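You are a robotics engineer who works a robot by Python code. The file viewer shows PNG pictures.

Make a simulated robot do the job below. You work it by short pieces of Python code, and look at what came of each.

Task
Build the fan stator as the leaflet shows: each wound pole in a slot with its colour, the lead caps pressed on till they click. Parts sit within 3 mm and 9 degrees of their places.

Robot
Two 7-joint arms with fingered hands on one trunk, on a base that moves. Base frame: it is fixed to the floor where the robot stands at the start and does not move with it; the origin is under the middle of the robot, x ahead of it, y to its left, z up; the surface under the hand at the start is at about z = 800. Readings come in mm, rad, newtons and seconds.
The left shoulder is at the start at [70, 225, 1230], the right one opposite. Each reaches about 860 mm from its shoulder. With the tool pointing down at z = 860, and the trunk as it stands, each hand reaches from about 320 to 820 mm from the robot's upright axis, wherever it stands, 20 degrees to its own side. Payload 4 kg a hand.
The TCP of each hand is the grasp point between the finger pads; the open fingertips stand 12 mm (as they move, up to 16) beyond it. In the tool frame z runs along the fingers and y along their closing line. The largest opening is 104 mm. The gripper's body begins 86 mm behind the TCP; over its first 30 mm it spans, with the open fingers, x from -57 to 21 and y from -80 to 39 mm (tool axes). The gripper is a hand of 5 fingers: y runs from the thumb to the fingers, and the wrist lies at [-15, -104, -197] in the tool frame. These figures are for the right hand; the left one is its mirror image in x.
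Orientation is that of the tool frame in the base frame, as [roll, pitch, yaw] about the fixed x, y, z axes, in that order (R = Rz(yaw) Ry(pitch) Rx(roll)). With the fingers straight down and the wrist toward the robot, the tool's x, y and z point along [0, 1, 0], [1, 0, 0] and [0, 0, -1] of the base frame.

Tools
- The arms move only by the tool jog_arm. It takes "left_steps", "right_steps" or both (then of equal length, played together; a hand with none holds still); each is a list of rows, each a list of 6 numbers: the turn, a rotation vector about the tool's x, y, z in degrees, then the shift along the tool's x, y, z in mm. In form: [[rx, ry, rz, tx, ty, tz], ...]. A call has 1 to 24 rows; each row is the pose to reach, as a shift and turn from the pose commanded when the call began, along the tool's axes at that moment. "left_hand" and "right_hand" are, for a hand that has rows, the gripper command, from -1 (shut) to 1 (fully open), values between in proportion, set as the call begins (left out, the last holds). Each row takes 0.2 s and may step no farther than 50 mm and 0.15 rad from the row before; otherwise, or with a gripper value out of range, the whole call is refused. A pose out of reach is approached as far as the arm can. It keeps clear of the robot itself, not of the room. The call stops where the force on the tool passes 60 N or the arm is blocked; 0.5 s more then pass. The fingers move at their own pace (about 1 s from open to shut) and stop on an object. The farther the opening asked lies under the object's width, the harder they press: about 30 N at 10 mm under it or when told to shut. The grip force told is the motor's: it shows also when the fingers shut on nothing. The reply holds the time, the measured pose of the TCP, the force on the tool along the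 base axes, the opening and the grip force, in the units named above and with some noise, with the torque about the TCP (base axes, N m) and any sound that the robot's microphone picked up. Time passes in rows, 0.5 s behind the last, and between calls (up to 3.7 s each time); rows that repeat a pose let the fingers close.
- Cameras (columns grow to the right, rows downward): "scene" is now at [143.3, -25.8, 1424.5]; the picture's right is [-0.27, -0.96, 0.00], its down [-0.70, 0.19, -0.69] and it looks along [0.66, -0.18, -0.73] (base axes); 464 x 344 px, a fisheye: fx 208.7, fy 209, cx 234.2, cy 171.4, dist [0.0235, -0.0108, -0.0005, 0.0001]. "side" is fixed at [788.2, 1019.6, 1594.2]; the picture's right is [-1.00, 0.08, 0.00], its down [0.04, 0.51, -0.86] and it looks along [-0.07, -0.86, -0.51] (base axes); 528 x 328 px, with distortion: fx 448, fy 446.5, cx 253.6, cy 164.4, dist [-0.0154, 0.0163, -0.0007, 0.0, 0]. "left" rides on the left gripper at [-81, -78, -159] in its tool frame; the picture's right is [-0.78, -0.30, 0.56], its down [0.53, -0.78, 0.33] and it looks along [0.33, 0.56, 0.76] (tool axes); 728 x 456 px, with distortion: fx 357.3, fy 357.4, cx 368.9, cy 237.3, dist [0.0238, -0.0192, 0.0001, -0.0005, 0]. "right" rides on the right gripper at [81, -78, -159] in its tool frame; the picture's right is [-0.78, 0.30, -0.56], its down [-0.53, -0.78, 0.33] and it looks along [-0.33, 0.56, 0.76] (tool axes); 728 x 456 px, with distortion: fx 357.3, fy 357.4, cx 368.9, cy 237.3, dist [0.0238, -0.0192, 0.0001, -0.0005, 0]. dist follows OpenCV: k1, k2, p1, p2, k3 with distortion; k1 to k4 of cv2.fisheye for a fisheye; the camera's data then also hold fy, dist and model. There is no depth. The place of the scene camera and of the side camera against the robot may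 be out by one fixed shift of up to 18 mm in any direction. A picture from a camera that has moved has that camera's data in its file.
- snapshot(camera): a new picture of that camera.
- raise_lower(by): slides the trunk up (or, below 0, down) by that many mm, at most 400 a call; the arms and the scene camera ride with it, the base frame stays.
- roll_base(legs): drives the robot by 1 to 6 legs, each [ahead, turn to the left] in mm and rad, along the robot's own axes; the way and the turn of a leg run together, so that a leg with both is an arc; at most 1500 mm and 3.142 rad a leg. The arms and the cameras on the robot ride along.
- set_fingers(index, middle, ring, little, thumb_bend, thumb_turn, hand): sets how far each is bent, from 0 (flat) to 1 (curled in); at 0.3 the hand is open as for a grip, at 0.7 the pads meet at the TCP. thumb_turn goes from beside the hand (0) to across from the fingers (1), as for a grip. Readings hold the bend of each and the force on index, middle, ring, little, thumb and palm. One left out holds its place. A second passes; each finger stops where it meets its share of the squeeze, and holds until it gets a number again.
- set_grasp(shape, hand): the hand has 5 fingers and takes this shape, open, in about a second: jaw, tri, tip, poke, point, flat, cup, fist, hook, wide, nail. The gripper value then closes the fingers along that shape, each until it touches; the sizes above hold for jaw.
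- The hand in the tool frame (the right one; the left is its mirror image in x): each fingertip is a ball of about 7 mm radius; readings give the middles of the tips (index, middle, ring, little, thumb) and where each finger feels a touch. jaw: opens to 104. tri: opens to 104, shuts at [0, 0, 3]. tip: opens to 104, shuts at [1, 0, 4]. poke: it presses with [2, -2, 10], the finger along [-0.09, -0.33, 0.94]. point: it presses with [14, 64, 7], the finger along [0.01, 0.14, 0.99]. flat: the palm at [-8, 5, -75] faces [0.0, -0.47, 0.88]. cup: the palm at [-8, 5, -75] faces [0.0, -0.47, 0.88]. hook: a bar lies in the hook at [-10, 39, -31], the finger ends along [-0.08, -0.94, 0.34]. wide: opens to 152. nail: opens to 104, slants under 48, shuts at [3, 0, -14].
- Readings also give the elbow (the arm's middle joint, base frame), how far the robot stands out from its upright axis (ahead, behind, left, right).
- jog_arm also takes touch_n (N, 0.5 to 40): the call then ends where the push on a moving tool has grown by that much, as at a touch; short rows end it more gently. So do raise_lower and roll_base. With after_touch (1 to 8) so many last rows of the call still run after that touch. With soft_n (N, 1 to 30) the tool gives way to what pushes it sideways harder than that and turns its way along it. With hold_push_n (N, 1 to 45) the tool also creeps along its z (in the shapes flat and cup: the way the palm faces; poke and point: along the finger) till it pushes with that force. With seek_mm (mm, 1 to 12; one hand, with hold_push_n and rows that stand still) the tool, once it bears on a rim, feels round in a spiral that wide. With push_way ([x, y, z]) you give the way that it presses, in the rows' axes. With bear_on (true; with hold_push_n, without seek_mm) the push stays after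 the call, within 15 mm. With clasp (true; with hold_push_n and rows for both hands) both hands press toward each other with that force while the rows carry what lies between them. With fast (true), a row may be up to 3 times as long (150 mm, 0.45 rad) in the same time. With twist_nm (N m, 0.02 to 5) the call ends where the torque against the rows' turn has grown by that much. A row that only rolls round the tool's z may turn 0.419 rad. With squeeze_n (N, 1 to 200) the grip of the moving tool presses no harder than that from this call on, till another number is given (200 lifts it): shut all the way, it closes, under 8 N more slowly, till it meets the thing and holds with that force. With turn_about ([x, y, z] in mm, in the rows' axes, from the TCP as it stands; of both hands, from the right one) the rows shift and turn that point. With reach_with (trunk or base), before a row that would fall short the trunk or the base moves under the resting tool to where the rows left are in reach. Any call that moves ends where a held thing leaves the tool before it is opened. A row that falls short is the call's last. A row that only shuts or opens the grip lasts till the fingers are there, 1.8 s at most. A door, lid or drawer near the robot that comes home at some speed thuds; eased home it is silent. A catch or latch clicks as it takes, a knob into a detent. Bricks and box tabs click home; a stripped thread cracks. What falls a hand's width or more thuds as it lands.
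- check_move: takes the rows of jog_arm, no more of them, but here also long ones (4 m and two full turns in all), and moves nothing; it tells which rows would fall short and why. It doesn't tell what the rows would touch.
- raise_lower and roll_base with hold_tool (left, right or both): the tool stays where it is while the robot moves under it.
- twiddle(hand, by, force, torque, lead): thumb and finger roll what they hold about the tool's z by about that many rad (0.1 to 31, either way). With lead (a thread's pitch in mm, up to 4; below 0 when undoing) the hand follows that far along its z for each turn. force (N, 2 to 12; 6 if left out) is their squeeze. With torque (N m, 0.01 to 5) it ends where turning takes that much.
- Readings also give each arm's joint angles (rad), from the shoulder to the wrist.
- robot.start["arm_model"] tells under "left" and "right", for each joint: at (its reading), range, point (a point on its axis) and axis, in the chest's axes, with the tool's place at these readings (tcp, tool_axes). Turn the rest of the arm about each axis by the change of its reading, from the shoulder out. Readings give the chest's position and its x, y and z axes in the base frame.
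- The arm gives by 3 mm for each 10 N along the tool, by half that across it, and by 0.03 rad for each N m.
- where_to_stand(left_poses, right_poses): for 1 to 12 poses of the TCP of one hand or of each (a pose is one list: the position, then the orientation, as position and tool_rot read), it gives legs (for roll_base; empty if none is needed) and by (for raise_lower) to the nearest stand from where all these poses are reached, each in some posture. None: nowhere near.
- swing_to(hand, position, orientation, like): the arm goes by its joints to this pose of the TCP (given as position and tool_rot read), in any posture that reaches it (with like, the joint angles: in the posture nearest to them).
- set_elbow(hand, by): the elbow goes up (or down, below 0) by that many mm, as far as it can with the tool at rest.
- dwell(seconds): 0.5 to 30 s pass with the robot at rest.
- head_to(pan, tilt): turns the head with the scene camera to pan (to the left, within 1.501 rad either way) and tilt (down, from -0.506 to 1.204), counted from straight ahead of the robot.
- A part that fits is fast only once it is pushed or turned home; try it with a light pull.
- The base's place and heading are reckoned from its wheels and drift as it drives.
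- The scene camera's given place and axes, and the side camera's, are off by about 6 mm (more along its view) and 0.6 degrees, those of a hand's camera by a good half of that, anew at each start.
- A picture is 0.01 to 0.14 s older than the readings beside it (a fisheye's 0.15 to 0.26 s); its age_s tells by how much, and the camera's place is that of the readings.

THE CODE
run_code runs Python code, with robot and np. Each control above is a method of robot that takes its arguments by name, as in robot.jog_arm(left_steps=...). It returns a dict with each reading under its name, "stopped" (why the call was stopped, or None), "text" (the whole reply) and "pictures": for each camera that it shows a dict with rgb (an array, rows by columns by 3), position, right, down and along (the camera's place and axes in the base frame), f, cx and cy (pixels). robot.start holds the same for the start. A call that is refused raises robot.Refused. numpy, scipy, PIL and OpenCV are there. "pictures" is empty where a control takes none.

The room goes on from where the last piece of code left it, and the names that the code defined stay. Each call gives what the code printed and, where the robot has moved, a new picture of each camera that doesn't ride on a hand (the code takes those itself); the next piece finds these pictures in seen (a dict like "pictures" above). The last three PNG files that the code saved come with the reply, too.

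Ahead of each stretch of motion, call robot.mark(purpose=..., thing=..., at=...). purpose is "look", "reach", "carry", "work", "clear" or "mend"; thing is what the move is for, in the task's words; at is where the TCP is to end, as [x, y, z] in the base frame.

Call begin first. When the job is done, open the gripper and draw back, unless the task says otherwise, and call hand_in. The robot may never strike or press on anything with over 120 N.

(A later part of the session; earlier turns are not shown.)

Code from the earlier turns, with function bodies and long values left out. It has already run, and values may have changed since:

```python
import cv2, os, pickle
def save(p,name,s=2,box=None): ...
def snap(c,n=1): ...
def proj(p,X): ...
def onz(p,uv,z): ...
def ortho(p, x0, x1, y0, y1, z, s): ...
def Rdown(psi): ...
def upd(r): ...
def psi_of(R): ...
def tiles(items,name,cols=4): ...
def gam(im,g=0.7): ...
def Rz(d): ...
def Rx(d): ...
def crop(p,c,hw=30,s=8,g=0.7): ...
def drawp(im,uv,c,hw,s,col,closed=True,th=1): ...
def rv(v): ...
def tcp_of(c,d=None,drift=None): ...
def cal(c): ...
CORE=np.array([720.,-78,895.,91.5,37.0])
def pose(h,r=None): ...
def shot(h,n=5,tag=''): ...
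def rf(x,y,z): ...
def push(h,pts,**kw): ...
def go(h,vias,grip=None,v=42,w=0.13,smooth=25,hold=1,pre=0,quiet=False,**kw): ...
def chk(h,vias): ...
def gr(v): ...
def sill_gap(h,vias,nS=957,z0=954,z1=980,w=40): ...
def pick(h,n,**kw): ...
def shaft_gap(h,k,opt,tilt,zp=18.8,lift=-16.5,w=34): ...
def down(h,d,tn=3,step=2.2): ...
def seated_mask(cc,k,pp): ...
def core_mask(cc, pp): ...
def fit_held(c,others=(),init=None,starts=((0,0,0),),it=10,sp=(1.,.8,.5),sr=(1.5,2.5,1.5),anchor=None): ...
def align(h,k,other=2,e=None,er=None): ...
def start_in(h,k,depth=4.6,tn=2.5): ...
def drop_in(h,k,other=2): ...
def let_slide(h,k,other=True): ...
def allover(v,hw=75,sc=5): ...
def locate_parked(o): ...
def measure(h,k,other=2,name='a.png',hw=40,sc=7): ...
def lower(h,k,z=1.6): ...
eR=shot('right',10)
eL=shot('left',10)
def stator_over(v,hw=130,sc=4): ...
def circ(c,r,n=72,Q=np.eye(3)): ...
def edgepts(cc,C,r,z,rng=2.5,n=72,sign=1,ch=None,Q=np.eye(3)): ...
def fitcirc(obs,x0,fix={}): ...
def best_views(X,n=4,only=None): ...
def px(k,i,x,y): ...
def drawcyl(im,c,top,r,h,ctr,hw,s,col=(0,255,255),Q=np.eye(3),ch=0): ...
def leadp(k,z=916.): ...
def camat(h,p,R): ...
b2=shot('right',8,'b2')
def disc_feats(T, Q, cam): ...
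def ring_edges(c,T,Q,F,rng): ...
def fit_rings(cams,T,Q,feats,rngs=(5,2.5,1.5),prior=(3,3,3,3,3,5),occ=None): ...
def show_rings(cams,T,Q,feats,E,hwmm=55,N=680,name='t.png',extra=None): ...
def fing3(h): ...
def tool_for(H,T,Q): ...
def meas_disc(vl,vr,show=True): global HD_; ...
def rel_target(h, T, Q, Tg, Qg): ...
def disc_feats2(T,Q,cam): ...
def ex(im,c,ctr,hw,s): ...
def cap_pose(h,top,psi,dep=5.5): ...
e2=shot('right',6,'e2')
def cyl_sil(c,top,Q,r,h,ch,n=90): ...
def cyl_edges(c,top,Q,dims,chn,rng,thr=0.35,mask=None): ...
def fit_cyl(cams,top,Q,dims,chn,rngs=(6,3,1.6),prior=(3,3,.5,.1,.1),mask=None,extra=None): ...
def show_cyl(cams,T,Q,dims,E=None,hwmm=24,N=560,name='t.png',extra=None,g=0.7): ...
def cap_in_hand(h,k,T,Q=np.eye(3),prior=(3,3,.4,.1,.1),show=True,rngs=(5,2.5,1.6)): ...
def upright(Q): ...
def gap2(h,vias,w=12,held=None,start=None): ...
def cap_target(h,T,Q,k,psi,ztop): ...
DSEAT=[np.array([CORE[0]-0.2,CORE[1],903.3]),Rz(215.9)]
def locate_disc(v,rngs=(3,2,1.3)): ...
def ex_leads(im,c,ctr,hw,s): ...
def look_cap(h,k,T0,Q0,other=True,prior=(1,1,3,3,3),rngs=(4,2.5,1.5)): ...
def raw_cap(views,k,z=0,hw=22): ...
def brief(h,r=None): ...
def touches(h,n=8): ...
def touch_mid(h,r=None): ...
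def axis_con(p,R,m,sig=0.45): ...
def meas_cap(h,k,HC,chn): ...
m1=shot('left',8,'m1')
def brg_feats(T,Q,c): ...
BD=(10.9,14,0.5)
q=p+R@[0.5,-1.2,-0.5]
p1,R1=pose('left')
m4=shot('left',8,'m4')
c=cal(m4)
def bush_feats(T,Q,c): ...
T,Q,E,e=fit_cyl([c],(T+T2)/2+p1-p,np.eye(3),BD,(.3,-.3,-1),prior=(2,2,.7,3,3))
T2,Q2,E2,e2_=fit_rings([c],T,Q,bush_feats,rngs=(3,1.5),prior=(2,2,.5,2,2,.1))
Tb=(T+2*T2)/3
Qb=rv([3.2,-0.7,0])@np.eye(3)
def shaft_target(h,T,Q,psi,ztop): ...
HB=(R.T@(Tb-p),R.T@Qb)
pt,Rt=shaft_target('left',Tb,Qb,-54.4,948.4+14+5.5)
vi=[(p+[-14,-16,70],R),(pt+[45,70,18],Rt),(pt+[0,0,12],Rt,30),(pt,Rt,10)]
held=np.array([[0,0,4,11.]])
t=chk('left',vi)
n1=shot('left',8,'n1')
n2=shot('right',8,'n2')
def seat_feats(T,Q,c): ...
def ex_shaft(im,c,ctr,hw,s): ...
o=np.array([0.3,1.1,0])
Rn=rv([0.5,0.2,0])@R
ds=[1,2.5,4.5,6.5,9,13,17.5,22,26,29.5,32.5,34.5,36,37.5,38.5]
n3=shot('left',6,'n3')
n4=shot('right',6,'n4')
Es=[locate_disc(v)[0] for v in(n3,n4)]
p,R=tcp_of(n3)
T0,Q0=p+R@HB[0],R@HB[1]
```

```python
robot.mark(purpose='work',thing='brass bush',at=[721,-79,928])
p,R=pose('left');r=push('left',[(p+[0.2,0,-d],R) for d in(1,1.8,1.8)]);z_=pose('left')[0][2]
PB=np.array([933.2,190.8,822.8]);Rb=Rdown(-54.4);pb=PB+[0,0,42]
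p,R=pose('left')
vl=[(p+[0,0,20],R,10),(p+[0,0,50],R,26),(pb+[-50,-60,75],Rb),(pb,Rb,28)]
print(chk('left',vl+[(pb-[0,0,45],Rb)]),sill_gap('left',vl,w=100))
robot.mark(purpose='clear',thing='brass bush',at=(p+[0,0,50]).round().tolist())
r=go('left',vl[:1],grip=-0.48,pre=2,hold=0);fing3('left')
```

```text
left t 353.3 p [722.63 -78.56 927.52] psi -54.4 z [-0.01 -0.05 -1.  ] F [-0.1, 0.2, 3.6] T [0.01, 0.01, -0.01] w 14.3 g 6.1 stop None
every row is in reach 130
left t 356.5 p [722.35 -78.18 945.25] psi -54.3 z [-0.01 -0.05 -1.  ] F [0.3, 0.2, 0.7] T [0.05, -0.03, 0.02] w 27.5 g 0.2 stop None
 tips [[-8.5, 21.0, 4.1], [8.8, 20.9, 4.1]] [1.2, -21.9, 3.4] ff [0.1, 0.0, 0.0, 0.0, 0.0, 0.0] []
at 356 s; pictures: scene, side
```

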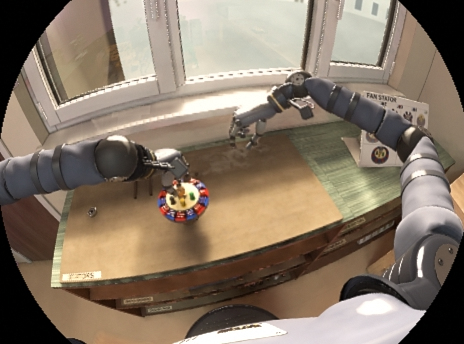

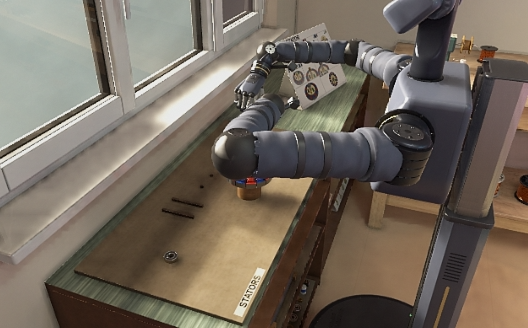

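```python
robot.mark(purpose='reach',thing='ball bearing',at=PB.round().tolist())
r=go('left',vl[1:],smooth=16)
o1=shot('left',8,'o1');o2=shot('right',6,'o2');c=cal(o1)
def brg_feats(T,Q,c): return [(np.zeros(3),7.4,(.33,.33,.33),1,None,30),(np.zeros(3),BR1,(.33,.33,.33),-1,None,36),(np.zeros(3),BR2,(.33,.33,.33),1,None,48)]
BR1,BR2=10.3,15.0
T,Q,E,e=fit_rings([c],PB,np.eye(3),lambda T,Q,c:brg_feats(T,Q,c)[:1],rngs=(6,3,1.5),prior=(3,3,.1,.1,.1,.1));print(T,e)
for r0,sg in((10.3,-1),(15,1),(17.3,-1)):
    uv,m=edgepts(c,T,r0,T[2],1.3,sign=sg);X=onz(c,uv,T[2]);print(r0,np.median(np.hypot(*(X-T)[:,:2].T)))
its=[]
for cc in(c,cal(m1),cal(e2),cal(b2)):
    ctr=proj(cc,T-[0,0,4]);hw=357*27/((T-cc['position'])@cc['along']);s=330/hw;im=np.ascontiguousarray(crop(cc,ctr,hw,s));drawcyl(im,cc,T,17.5,10,ctr,hw,s,ch=.5);drawp(im,proj(cc,circ(T,7.4)),ctr,hw,s,(255,0,0));its.append(im)
tiles(its,'t.png',2);save(o2,'b2.png',5,(170,50,370,230))
```

```text
left t 359.5 p [934.46 191.5  864.94] psi -54.6 z [-0.  0. -1.] F [0.8, 0.6, -0.8] T [0.01, 0.02, 0.01] w 27.5 g 0.0 stop None
[931.66 190.09 822.79] 0.13903097149091853
10.3 10.352000000000041
15 14.68799999999989
17.3 17.40399999999976
at 360 s; pictures: scene, side, t.png, b2.png
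```

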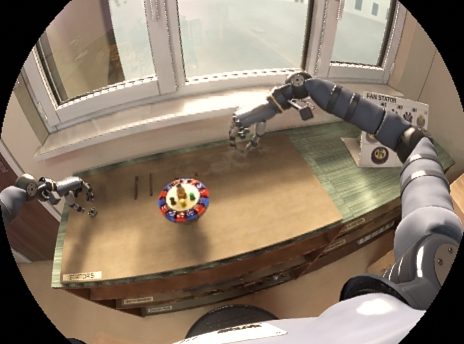

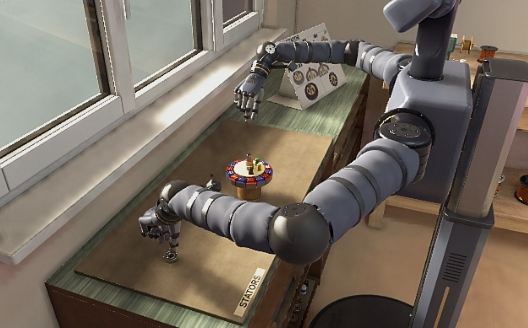

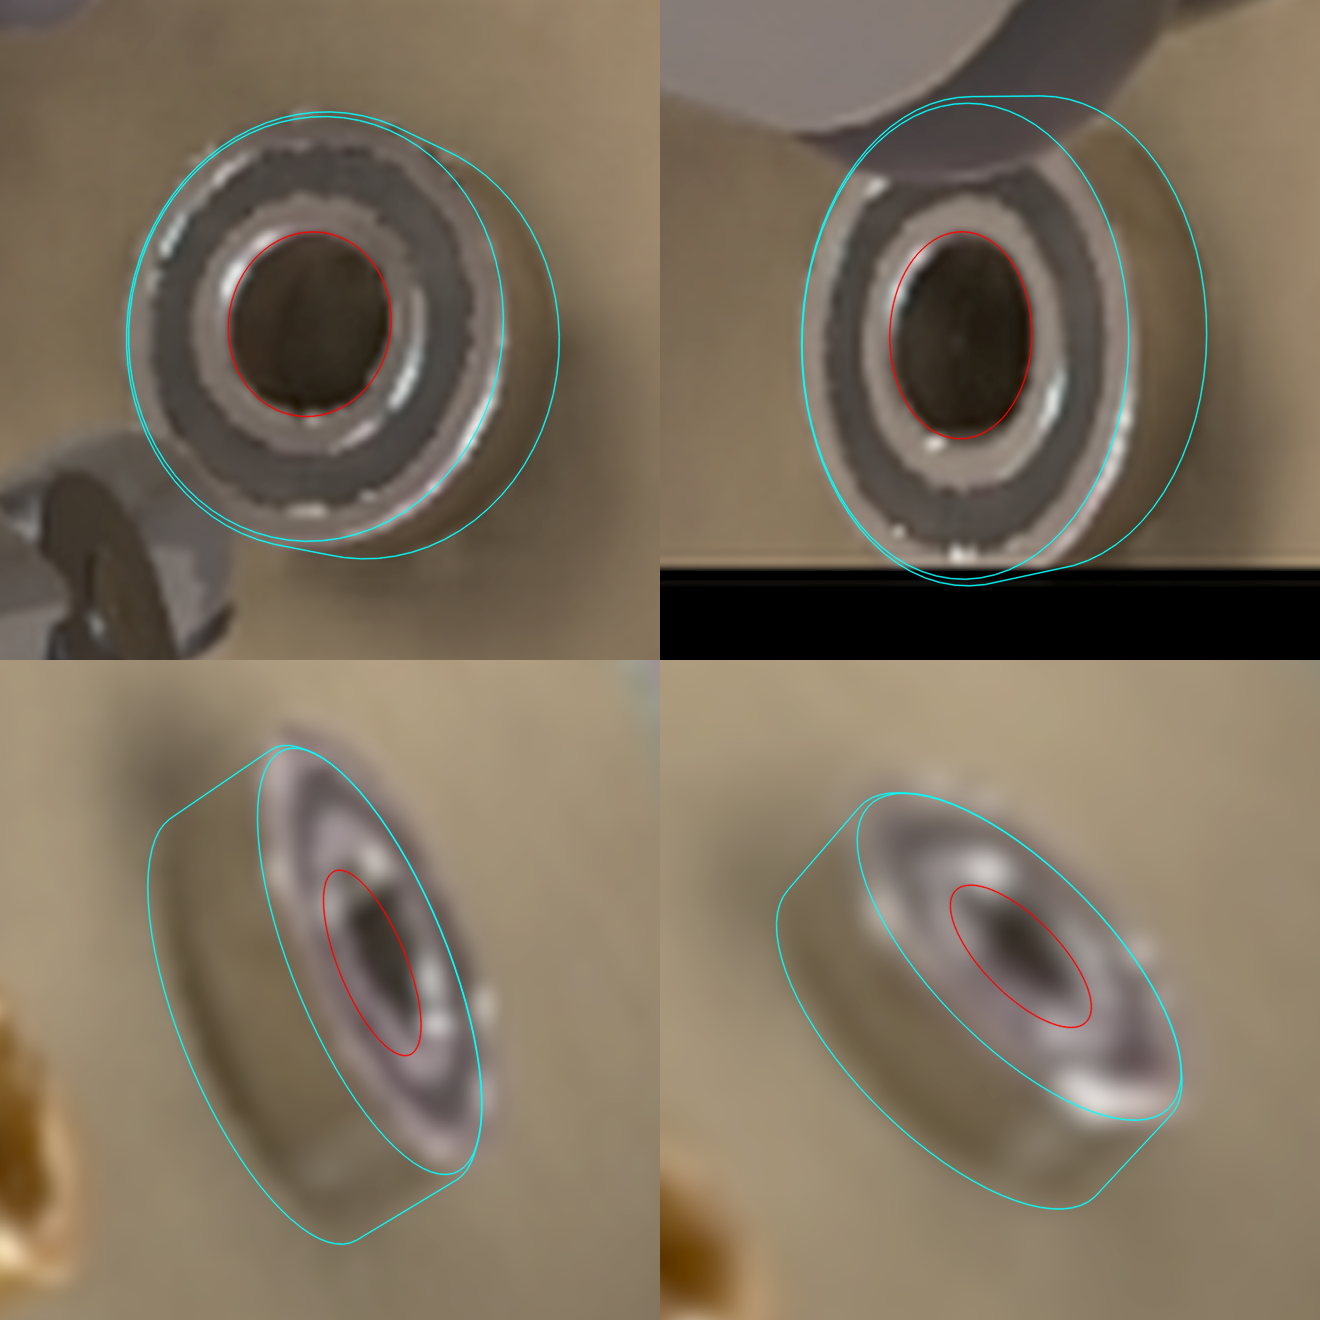

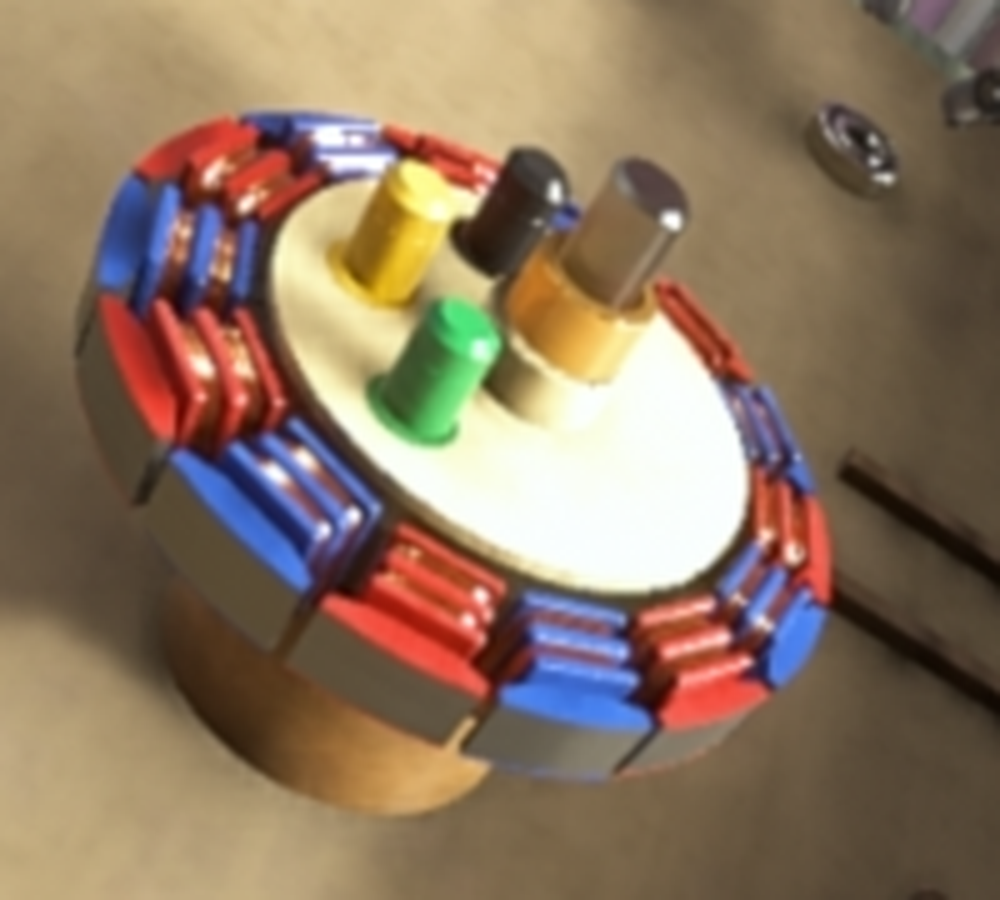

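```python
BR1,BR2=10.35,14.7
T,Q,E,e=fit_rings([c],T,np.eye(3),brg_feats,rngs=(2,1.3),prior=(3,3,.2,.1,.1,.1));print(T,e);TBR=T
Rg=Rdown(-54.4);pg=TBR-[0,0,10]-Rg@[0,-0.5,12.4]
r=go('left',[(pg+[0,0,15],Rg,9),(pg,Rg,6)],grip=-0.05,smooth=6,hold=2);fing3('left')
o3=shot('left',6,'o3');c=cal(o3)
T,Q,E,e=fit_rings([c],TBR,np.eye(3),brg_feats,rngs=(4,2,1.3),prior=(3,3,1,.1,.1,.1));p,R=pose('left');print(T,e,'top in tool',R.T@(T-p));show_rings([c],T,Q,brg_feats,E,36)
```

```text
[931.78 190.09 822.75] 0.23876058069555095
left t 361.4 p [931.64 188.97 825.72] psi -54.5 z [-0.  0. -1.] F [0.8, -0.2, -1.0] T [0.0, 0.0, -0.01] w 49.5 g 0.0 stop None
 tips [[-9.4, 32.1, 4.0], [9.7, 32.1, 4.2]] [0.2, -32.6, 2.8] ff [0.0, 0.1, 0.0, 0.0, 0.0, 0.0] []
[931.67 190.11 823.44] 0.24925206523722532 top in tool [ 0.69 -0.9   2.29]
at 361 s; pictures: scene, side, t.png
```

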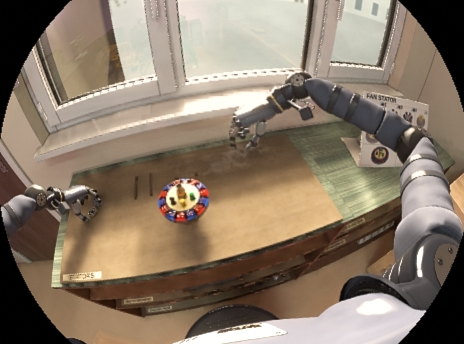

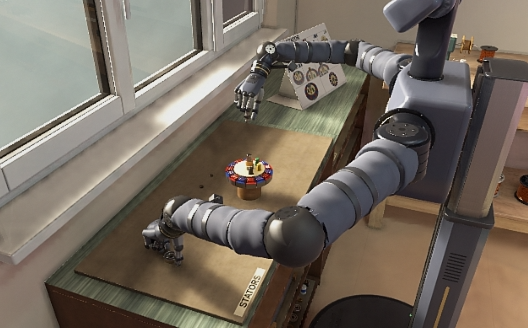

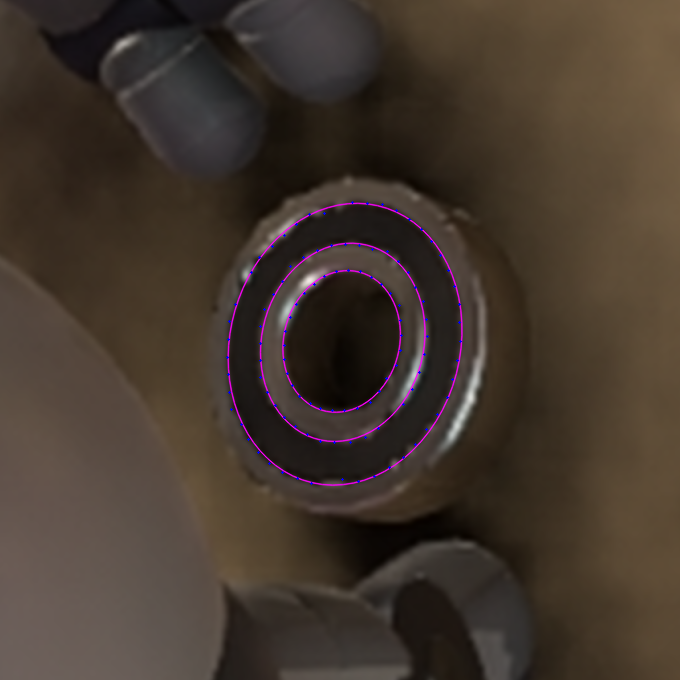

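```python
p,R=pose('left');q=p+R@[0.6,-0.2,2.0];r=push('left',[(q,R)]*5,grip=-1,squeeze_n=6);fing3('left')
o4=shot('left',6,'o4');c=cal(o4)
T,Q,E,e=fit_rings([c],T,np.eye(3),brg_feats,rngs=(4,2,1.3),prior=(3,3,1,3,3,.1));p,R=pose('left');print(T,Q[:2,2]*57.3,e,'top in tool',R.T@(T-p));show_rings([c],T,Q,brg_feats,E,36)
```

```text
left t 362.9 p [932.08 188.99 824.33] psi -54.5 z [-0.  0. -1.] F [0.2, 0.5, 1.1] T [-0.01, -0.02, 0.01] w 30.2 g 2.8 stop None
 tips [[-9.5, 20.5, 4.2], [8.5, 22.0, 4.0]] [0.4, -24.5, 3.1] ff [1.2, 0.9, 0.0, 0.1, 1.9, 0.0] ['left_touch: [[-8.0, 15.8, 5.5], [5.8, 15.4, 3.7], -, -, [-0.6, -19.7, 3.8]]']
[931.84 190.13 823.33] [-0.12 -1.23] 0.2285939109664042 top in tool [ 0.47 -1.07  1.  ]
at 363 s; pictures: scene, side, t.png
```

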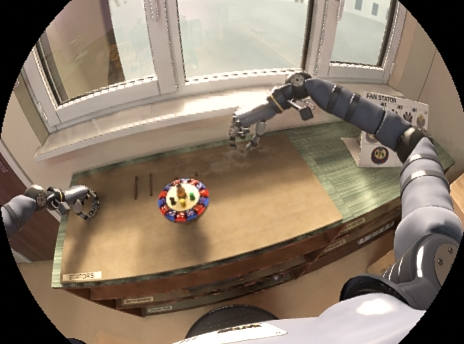

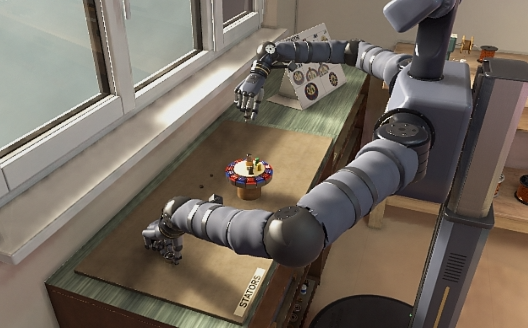

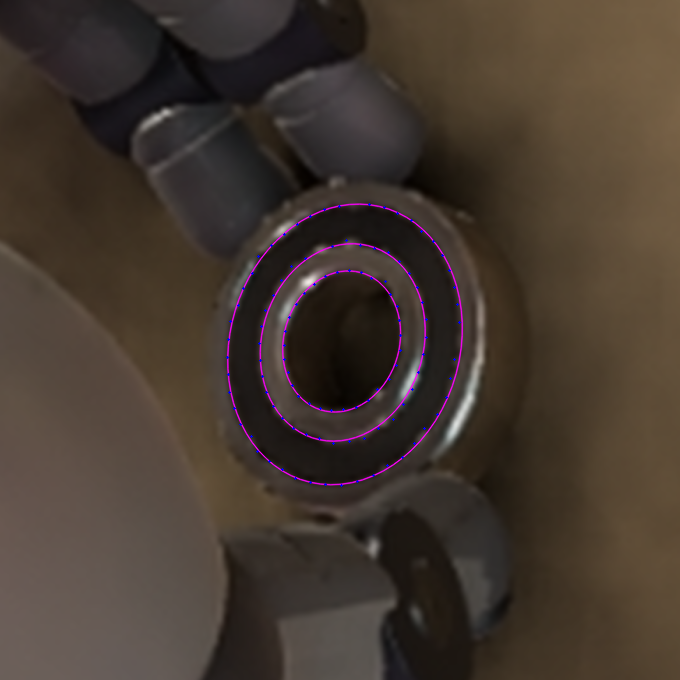

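```python
robot.mark(purpose='carry',thing='ball bearing',at=[721,-79,940])
p,R=pose('left');r=go('left',[(p+[0,0,18],R,8)],pre=2,hold=0);fing3('left');p1,R1=pose('left')
o5=shot('left',8,'o5');c=cal(o5)
T,Q,E,e=fit_rings([c],T+p1-p,np.eye(3),brg_feats,rngs=(4,2,1.3),prior=(3,3,1,4,4,.1));print(T,Q[:2,2]*57.3,e,'top in tool',R1.T@(T-p1))
show_rings([c],T,Q,brg_feats,E,30,extra=lambda im,c,ctr,hw,s:drawcyl(im,c,T,17.5,10,ctr,hw,s,Q=Q,ch=.5))
```

```text
left t 364.6 p [931.64 189.22 841.35] psi -54.4 z [-0.  0. -1.] F [0.6, -0.5, -0.5] T [-0.03, -0.01, 0.0] w 29.2 g 6.0 stop None
 tips [[-8.2, 20.0, 3.0], [9.0, 19.5, 3.6]] [0.5, -24.1, 2.9] ff [2.2, 2.8, 0.0, 0.0, 4.7, 0.0] ['left_touch: [[-5.6, 15.0, 3.6], [7.2, 16.4, 4.2], -, -, [0.3, -17.8, 3.0]]']
[931.9  189.99 840.15] [0.63 0.14] 0.2169496557536892 top in tool [ 0.67 -0.47  1.21]
at 365 s; pictures: scene, side, t.png
```

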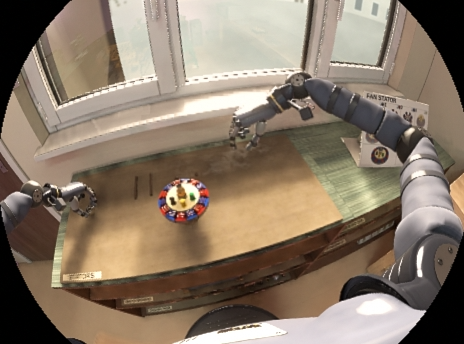

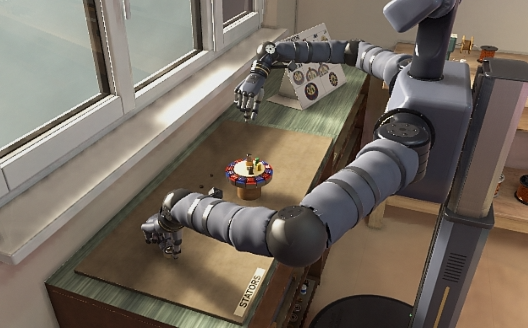

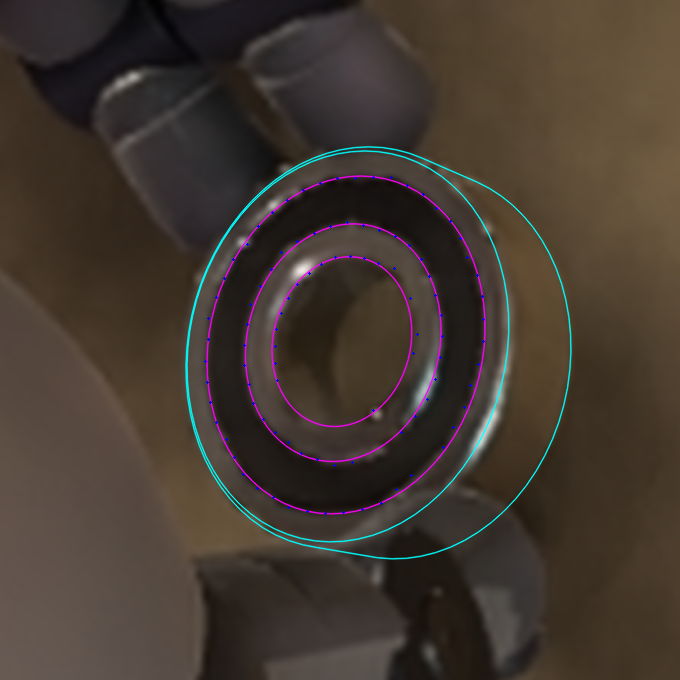

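```python
p,R=pose('left');HR=(R.T@(T-p),R.T@Q);BRD=(17.5,10,0.5)
pt,Rt=shaft_target('left',T,Q,-54.4,965.0)
vi=[(p+[-20,-24,60],R),(pt+[55,72,18],Rt),(pt+[0,0,13],Rt,28),(pt,Rt,9)]
held=np.array([[12*np.cos(a),12*np.sin(a),6,6.] for a in np.arange(8)*np.pi/4]);t=chk('left',vi);print(gap2('left',vi,w=34,held=held),t)
r=go('left',vi,v=36,hold=2);fing3('left')
n1=shot('left',8,'n1');n2=shot('right',8,'n2')
Es=[locate_disc(v)[0] for v in(n1,n2)];print(n1['d'],n2['d'],n1['dfit'],n2['dfit'])
p,R=tcp_of(n1);T0,Q0=p+R@HR[0],R@HR[1];print('pred',T0-CORE[:3],Q0[:2,2]*57.3)
T,Q,E,e=fit_rings([cal(n1)],T0,Q0,lambda *a:brg_feats(*a)[1:],rngs=(2,1.3),prior=(1,1,.5,2,2,.1));print('fit',T-CORE[:3],T[2],Q[:2,2]*57.3,e)
def ex2(im,c,ctr,hw,s):
    ex_shaft(im,c,ctr,hw,s);drawcyl(im,c,[*CORE[:2],929.3],10.9,14,ctr,hw,s,(0,160,0))
    for r_ in(BR1,BR2):drawp(im,proj(c,circ(T,r_,Q=Q)),ctr,hw,s,(255,0,0))
show_cyl([cal(n1),cal(n2)],T,Q,BRD,None,38,680,extra=ex2,g=.8)
```

```text
[226, 226, 227, 228, 228, 223, 216, 206, 195, 184, 173, 163, 152, 142, 132, 122, 113, 104, 96, 88, 82, 77, 73, 70, 70, 70, 57, 34, 20, 16, 9, 7] every row is in reach
left t 368.1 p [721.51 -80.62 965.53] psi -54.4 z [ 0.01  0.   -1.  ] F [0.5, 0.0, -0.4] T [0.0, 0.01, 0.04] w 28.7 g 6.1 stop None
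 tips [[-9.7, 19.2, 3.7], [9.0, 19.5, 3.6]] [1.2, -23.7, 3.2] ff [1.8, 3.4, 0.0, 0.0, 5.1, 0.1] ['left_touch: [[-7.8, 14.0, 4.1], [6.8, 16.0, 4.0], -, -, [-0.5, -18.0, 2.9]]']
[ 0.71  0.06  0.36  0.01 -0.02  0.  ] [ 0.03  1.52 -0.76 -0.12  0.08  0.  ] 0.09113031976340441 0.1105912378687606
pred [ 1.37 -0.77 69.49] [-0.2  0.1]
fit [ 1.51 -1.06 69.65] 964.8531440712231 [-1.82 -2.72] 0.2603801258565477
at 368 s; pictures: scene, side, t.png
```

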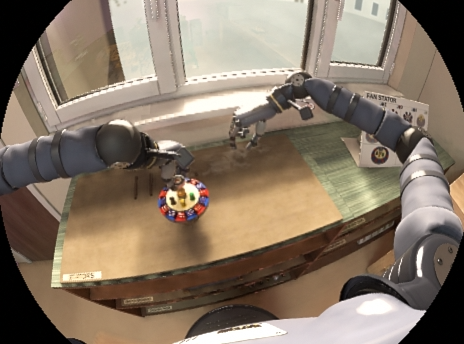

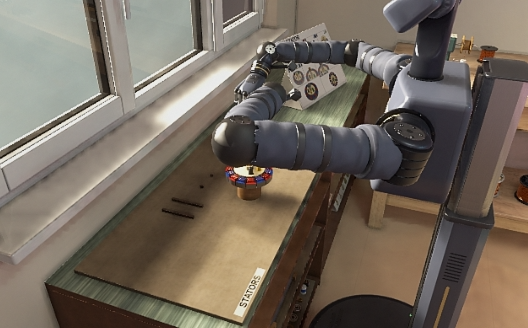

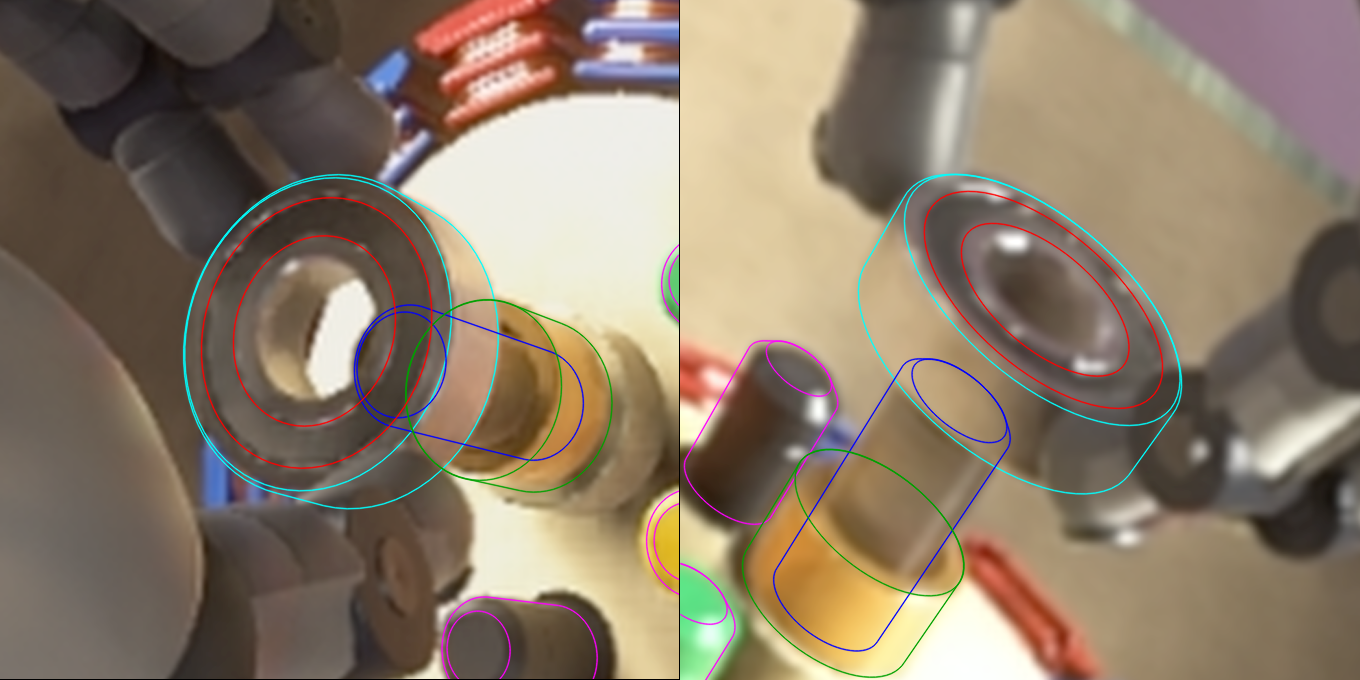

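```python
T,Q,E,e=fit_rings([cal(n1),cal(n2)],T0,Q0,lambda *a:brg_feats(*a)[1:],rngs=(1.6,1.2),prior=(1,1,.7,1,1,.1));print('both',T-CORE[:3],T[2],Q[:2,2]*57.3,e)
off=((T+T0)/2-CORE[:3])*[1,1,0];print(off)
p,R=pose('left');o=-off*0.9
ds=[1.5,3.5,5.5,7.5,9.5,12,15,18,21,23,24.7,26.2,27.5,28.3]
r=push('left',[(p+o-[0,0,d],R) for d in ds],touch_n=4);fing3('left')
n3=shot('left',6,'n3');n4=shot('right',6,'n4');Es=[locate_disc(v)[0] for v in(n3,n4)];print(n3['d'],n4['d'])
p,R=tcp_of(n3);T1,Q1=p+R@HR[0],R@HR[1];print('pred',T1-CORE[:3],T1[2],Q1[:2,2]*57.3)
show_cyl([cal(n3),cal(n4)],np.array([*CORE[:2],939.3]),np.eye(3),BRD,None,42,680,g=.8)
```

```text
both [ 1.27 -0.99 69.86] 965.0572635235162 [-1.38 -0.53] 0.28298038512073154
[ 1.32 -0.88  0.  ]
left t 371.7 p [721.05 -79.32 940.2 ] psi -54.4 z [ 0.01  0.   -1.  ] F [1.2, 0.6, 0.7] T [-0.01, -0.01, 0.02] w 28.9 g 6.3 stop stopped in row 14 (left hand): the force on the tool changed by as much as was asked; the commanded pose now lies on the row's line, as far along as the tool got
 tips [[-9.7, 19.2, 3.7], [9.3, 21.1, 2.6]] [1.2, -23.7, 3.2] ff [2.4, 3.3, 0.1, 0.1, 4.7, 0.0] ['left_touch: [[-7.3, 15.1, 4.5], [7.4, 16.3, 3.6], -, -, [0.6, -18.0, 3.2]]']
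[-0.26 -0.15 -0.13  0.02 -0.06  0.  ] [-0.03  1.37 -1.13  0.02 -0.01 -0.  ]
pred [-0.06  0.33 43.66] 938.8646846781188 [-0.25  0.07]
at 372 s; pictures: scene, side, t.png
```

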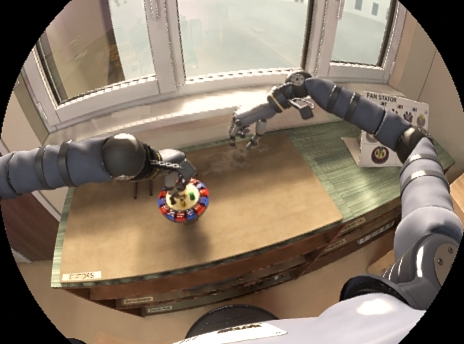

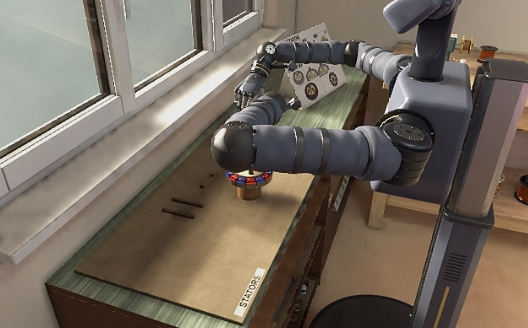

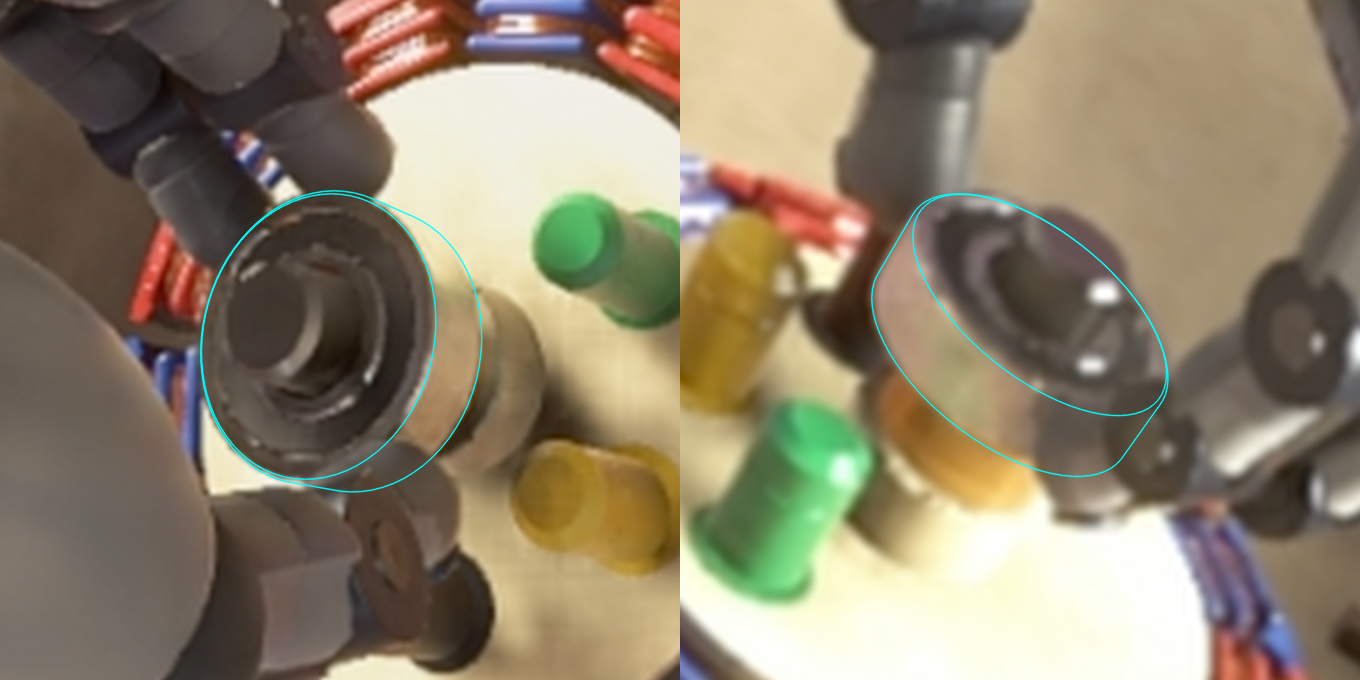

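```python
robot.mark(purpose='work',thing='ball bearing',at=[721,-79,939])
p,R=pose('left');r=push('left',[(p+[0.3,0.2,-d],R) for d in(1.3,2.6,2.6,2.6)]);fing3('left');print('moved',pose('left')[0]-p)
p,R=pose('left');ENDL=(rf(-5,185,100),Rdown(-72)@Rx(-8))
vl=[(p+[0,0,18],R,10),(p+[0,0,46],R,26),ENDL]
print(chk('left',vl))
robot.mark(purpose='clear',thing='ball bearing',at=ENDL[0].round().tolist())
r=go('left',vl,grip=0.15,pre=2,smooth=14)
z1=shot('left',10,'z1');z2=shot('right',10,'z2');Es=[locate_disc(v)[0] for v in(z1,z2)];print(z1['d'],z2['d'])
def ex3(im,c,ctr,hw,s):
    drawcyl(im,c,[*CORE[:2],939.3],17.5,10,ctr,hw,s,(0,0,255),ch=.5);drawcyl(im,c,[*CORE[:2],929.3],10.9,14,ctr,hw,s,(0,160,0))
    for k in 'gyk':drawcyl(im,c,leadp(k,924.5),6,20,ctr,hw,s,(255,0,255),ch=1.7)
its=[]
for v in(z1,z2):
    c=cal(v);C=CORE[:3]+[0,0,8];ctr=proj(c,C);hw=357*85/((C-c['position'])@c['along']);s=340/hw;im=np.ascontiguousarray(crop(c,ctr,hw,s,.9));i2=im.copy();ex3(i2,c,ctr,hw,s);its+=[im,i2]
tiles(its,'t.png',2)
```

```text
left t 372.6 p [721.24 -79.5  938.64] psi -54.4 z [ 0.01  0.   -1.  ] F [0.7, 1.5, 3.3] T [0.02, -0.01, 0.01] w 29.4 g 6.0 stop None
 tips [[-8.7, 19.0, 3.8], [8.8, 19.9, 3.4]] [0.1, -24.3, 3.5] ff [2.1, 4.1, 0.1, 0.0, 5.8, 0.0] ['left_touch: [[-7.0, 14.6, 3.9], [7.0, 15.8, 3.5], -, -, [-0.3, -18.1, 2.5]]']
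moved [ 0.19 -0.18 -1.55]
every row is in reach
left t 377.1 p [793.81  90.3  993.44] psi -71.8 z [ 0.04 -0.13 -0.99] F [0.4, 0.1, 0.1] T [0.0, 0.01, 0.0] w 60.0 g 0.0 stop None
[-0.84 -0.71 -0.2  -0.02 -0.05 -0.  ] [ 0.14  1.22 -0.79 -0.07  0.06  0.  ]
at 377 s; pictures: scene, side, t.png
```

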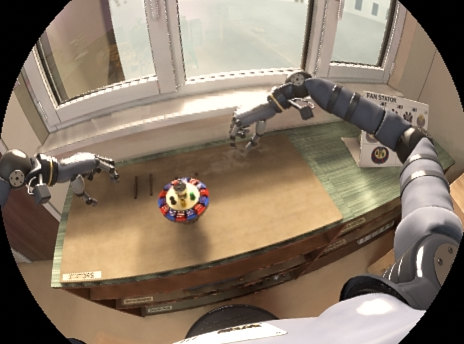

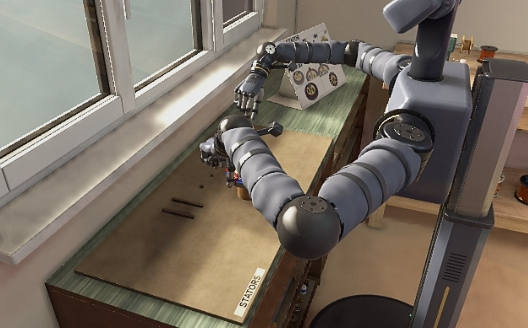

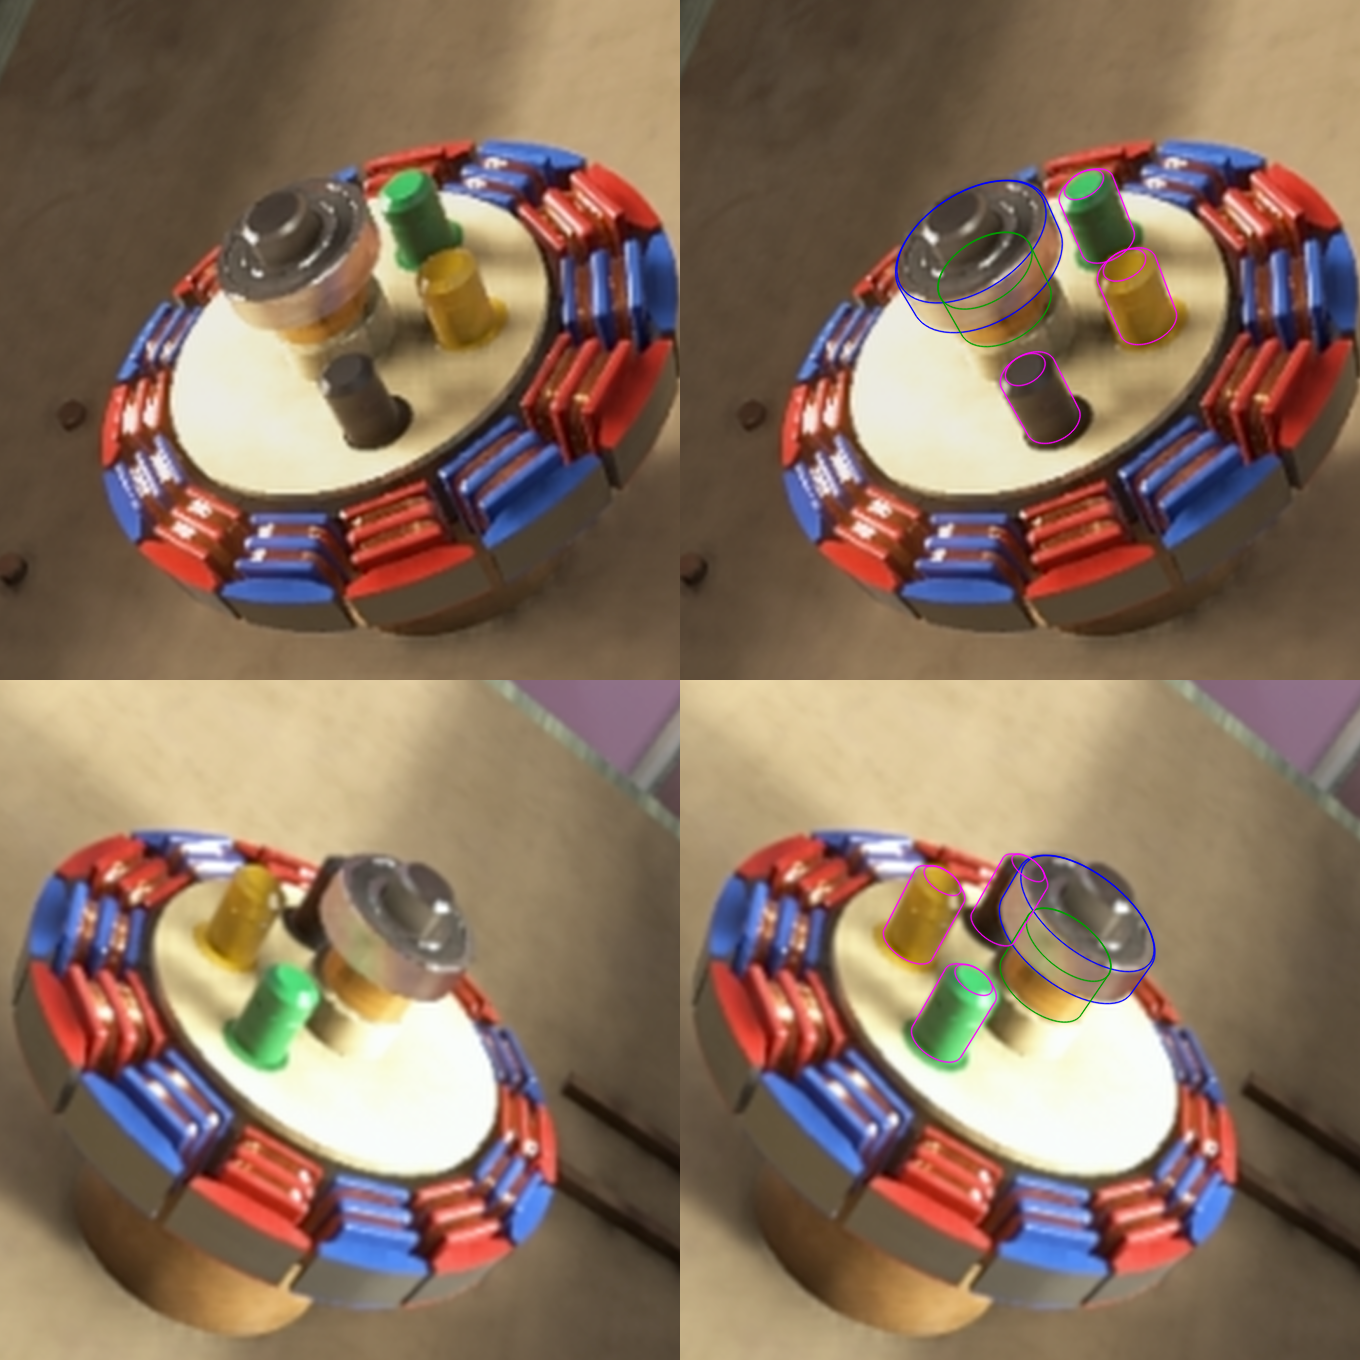

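```python
robot.mark(purpose='clear',thing='finished stator',at=ENDL[0].round().tolist())
r=upd(robot.jog_arm(left_steps=[[0]*6],right_steps=[[0]*6],left_hand=1,right_hand=1));brief('left');brief('right')
z1=shot('left',10,'z1');z2=shot('right',10,'z2');[locate_disc(v) for v in(z1,z2)]
its=[]
for v in(eL,z1,eR,z2):
    c=cal(v);im=np.ascontiguousarray(gam(ortho(c,CORE[0]-80,CORE[0]+80,CORE[1]-80,CORE[1]+80,899.6,4.2),.8))
    for r_ in(46.5,69):cv2.circle(im,(336,336),int(r_*4.2),(0,255,0),1,cv2.LINE_AA)
    its.append(im)
tiles(its,'t.png',2);S=snap('scene',6);save(S,'s1.png',3)
```

```text
left t 382.2 p [793.49  90.31 993.36] psi -71.8 z [ 0.04 -0.13 -0.99] F [0.9, 0.4, 0.3] T [0.01, 0.01, -0.01] w 97.4 g 0.2 stop None
right t 382.2 p [ 705.89 -274.37  971.97] psi 58.2 z [ 0.12  0.18 -0.98] F [0.1, 0.3, -0.4] T [0.0, -0.01, 0.0] w 97.2 g 0.0 stop None
at 388 s; pictures: scene, side, t.png, s1.png
```

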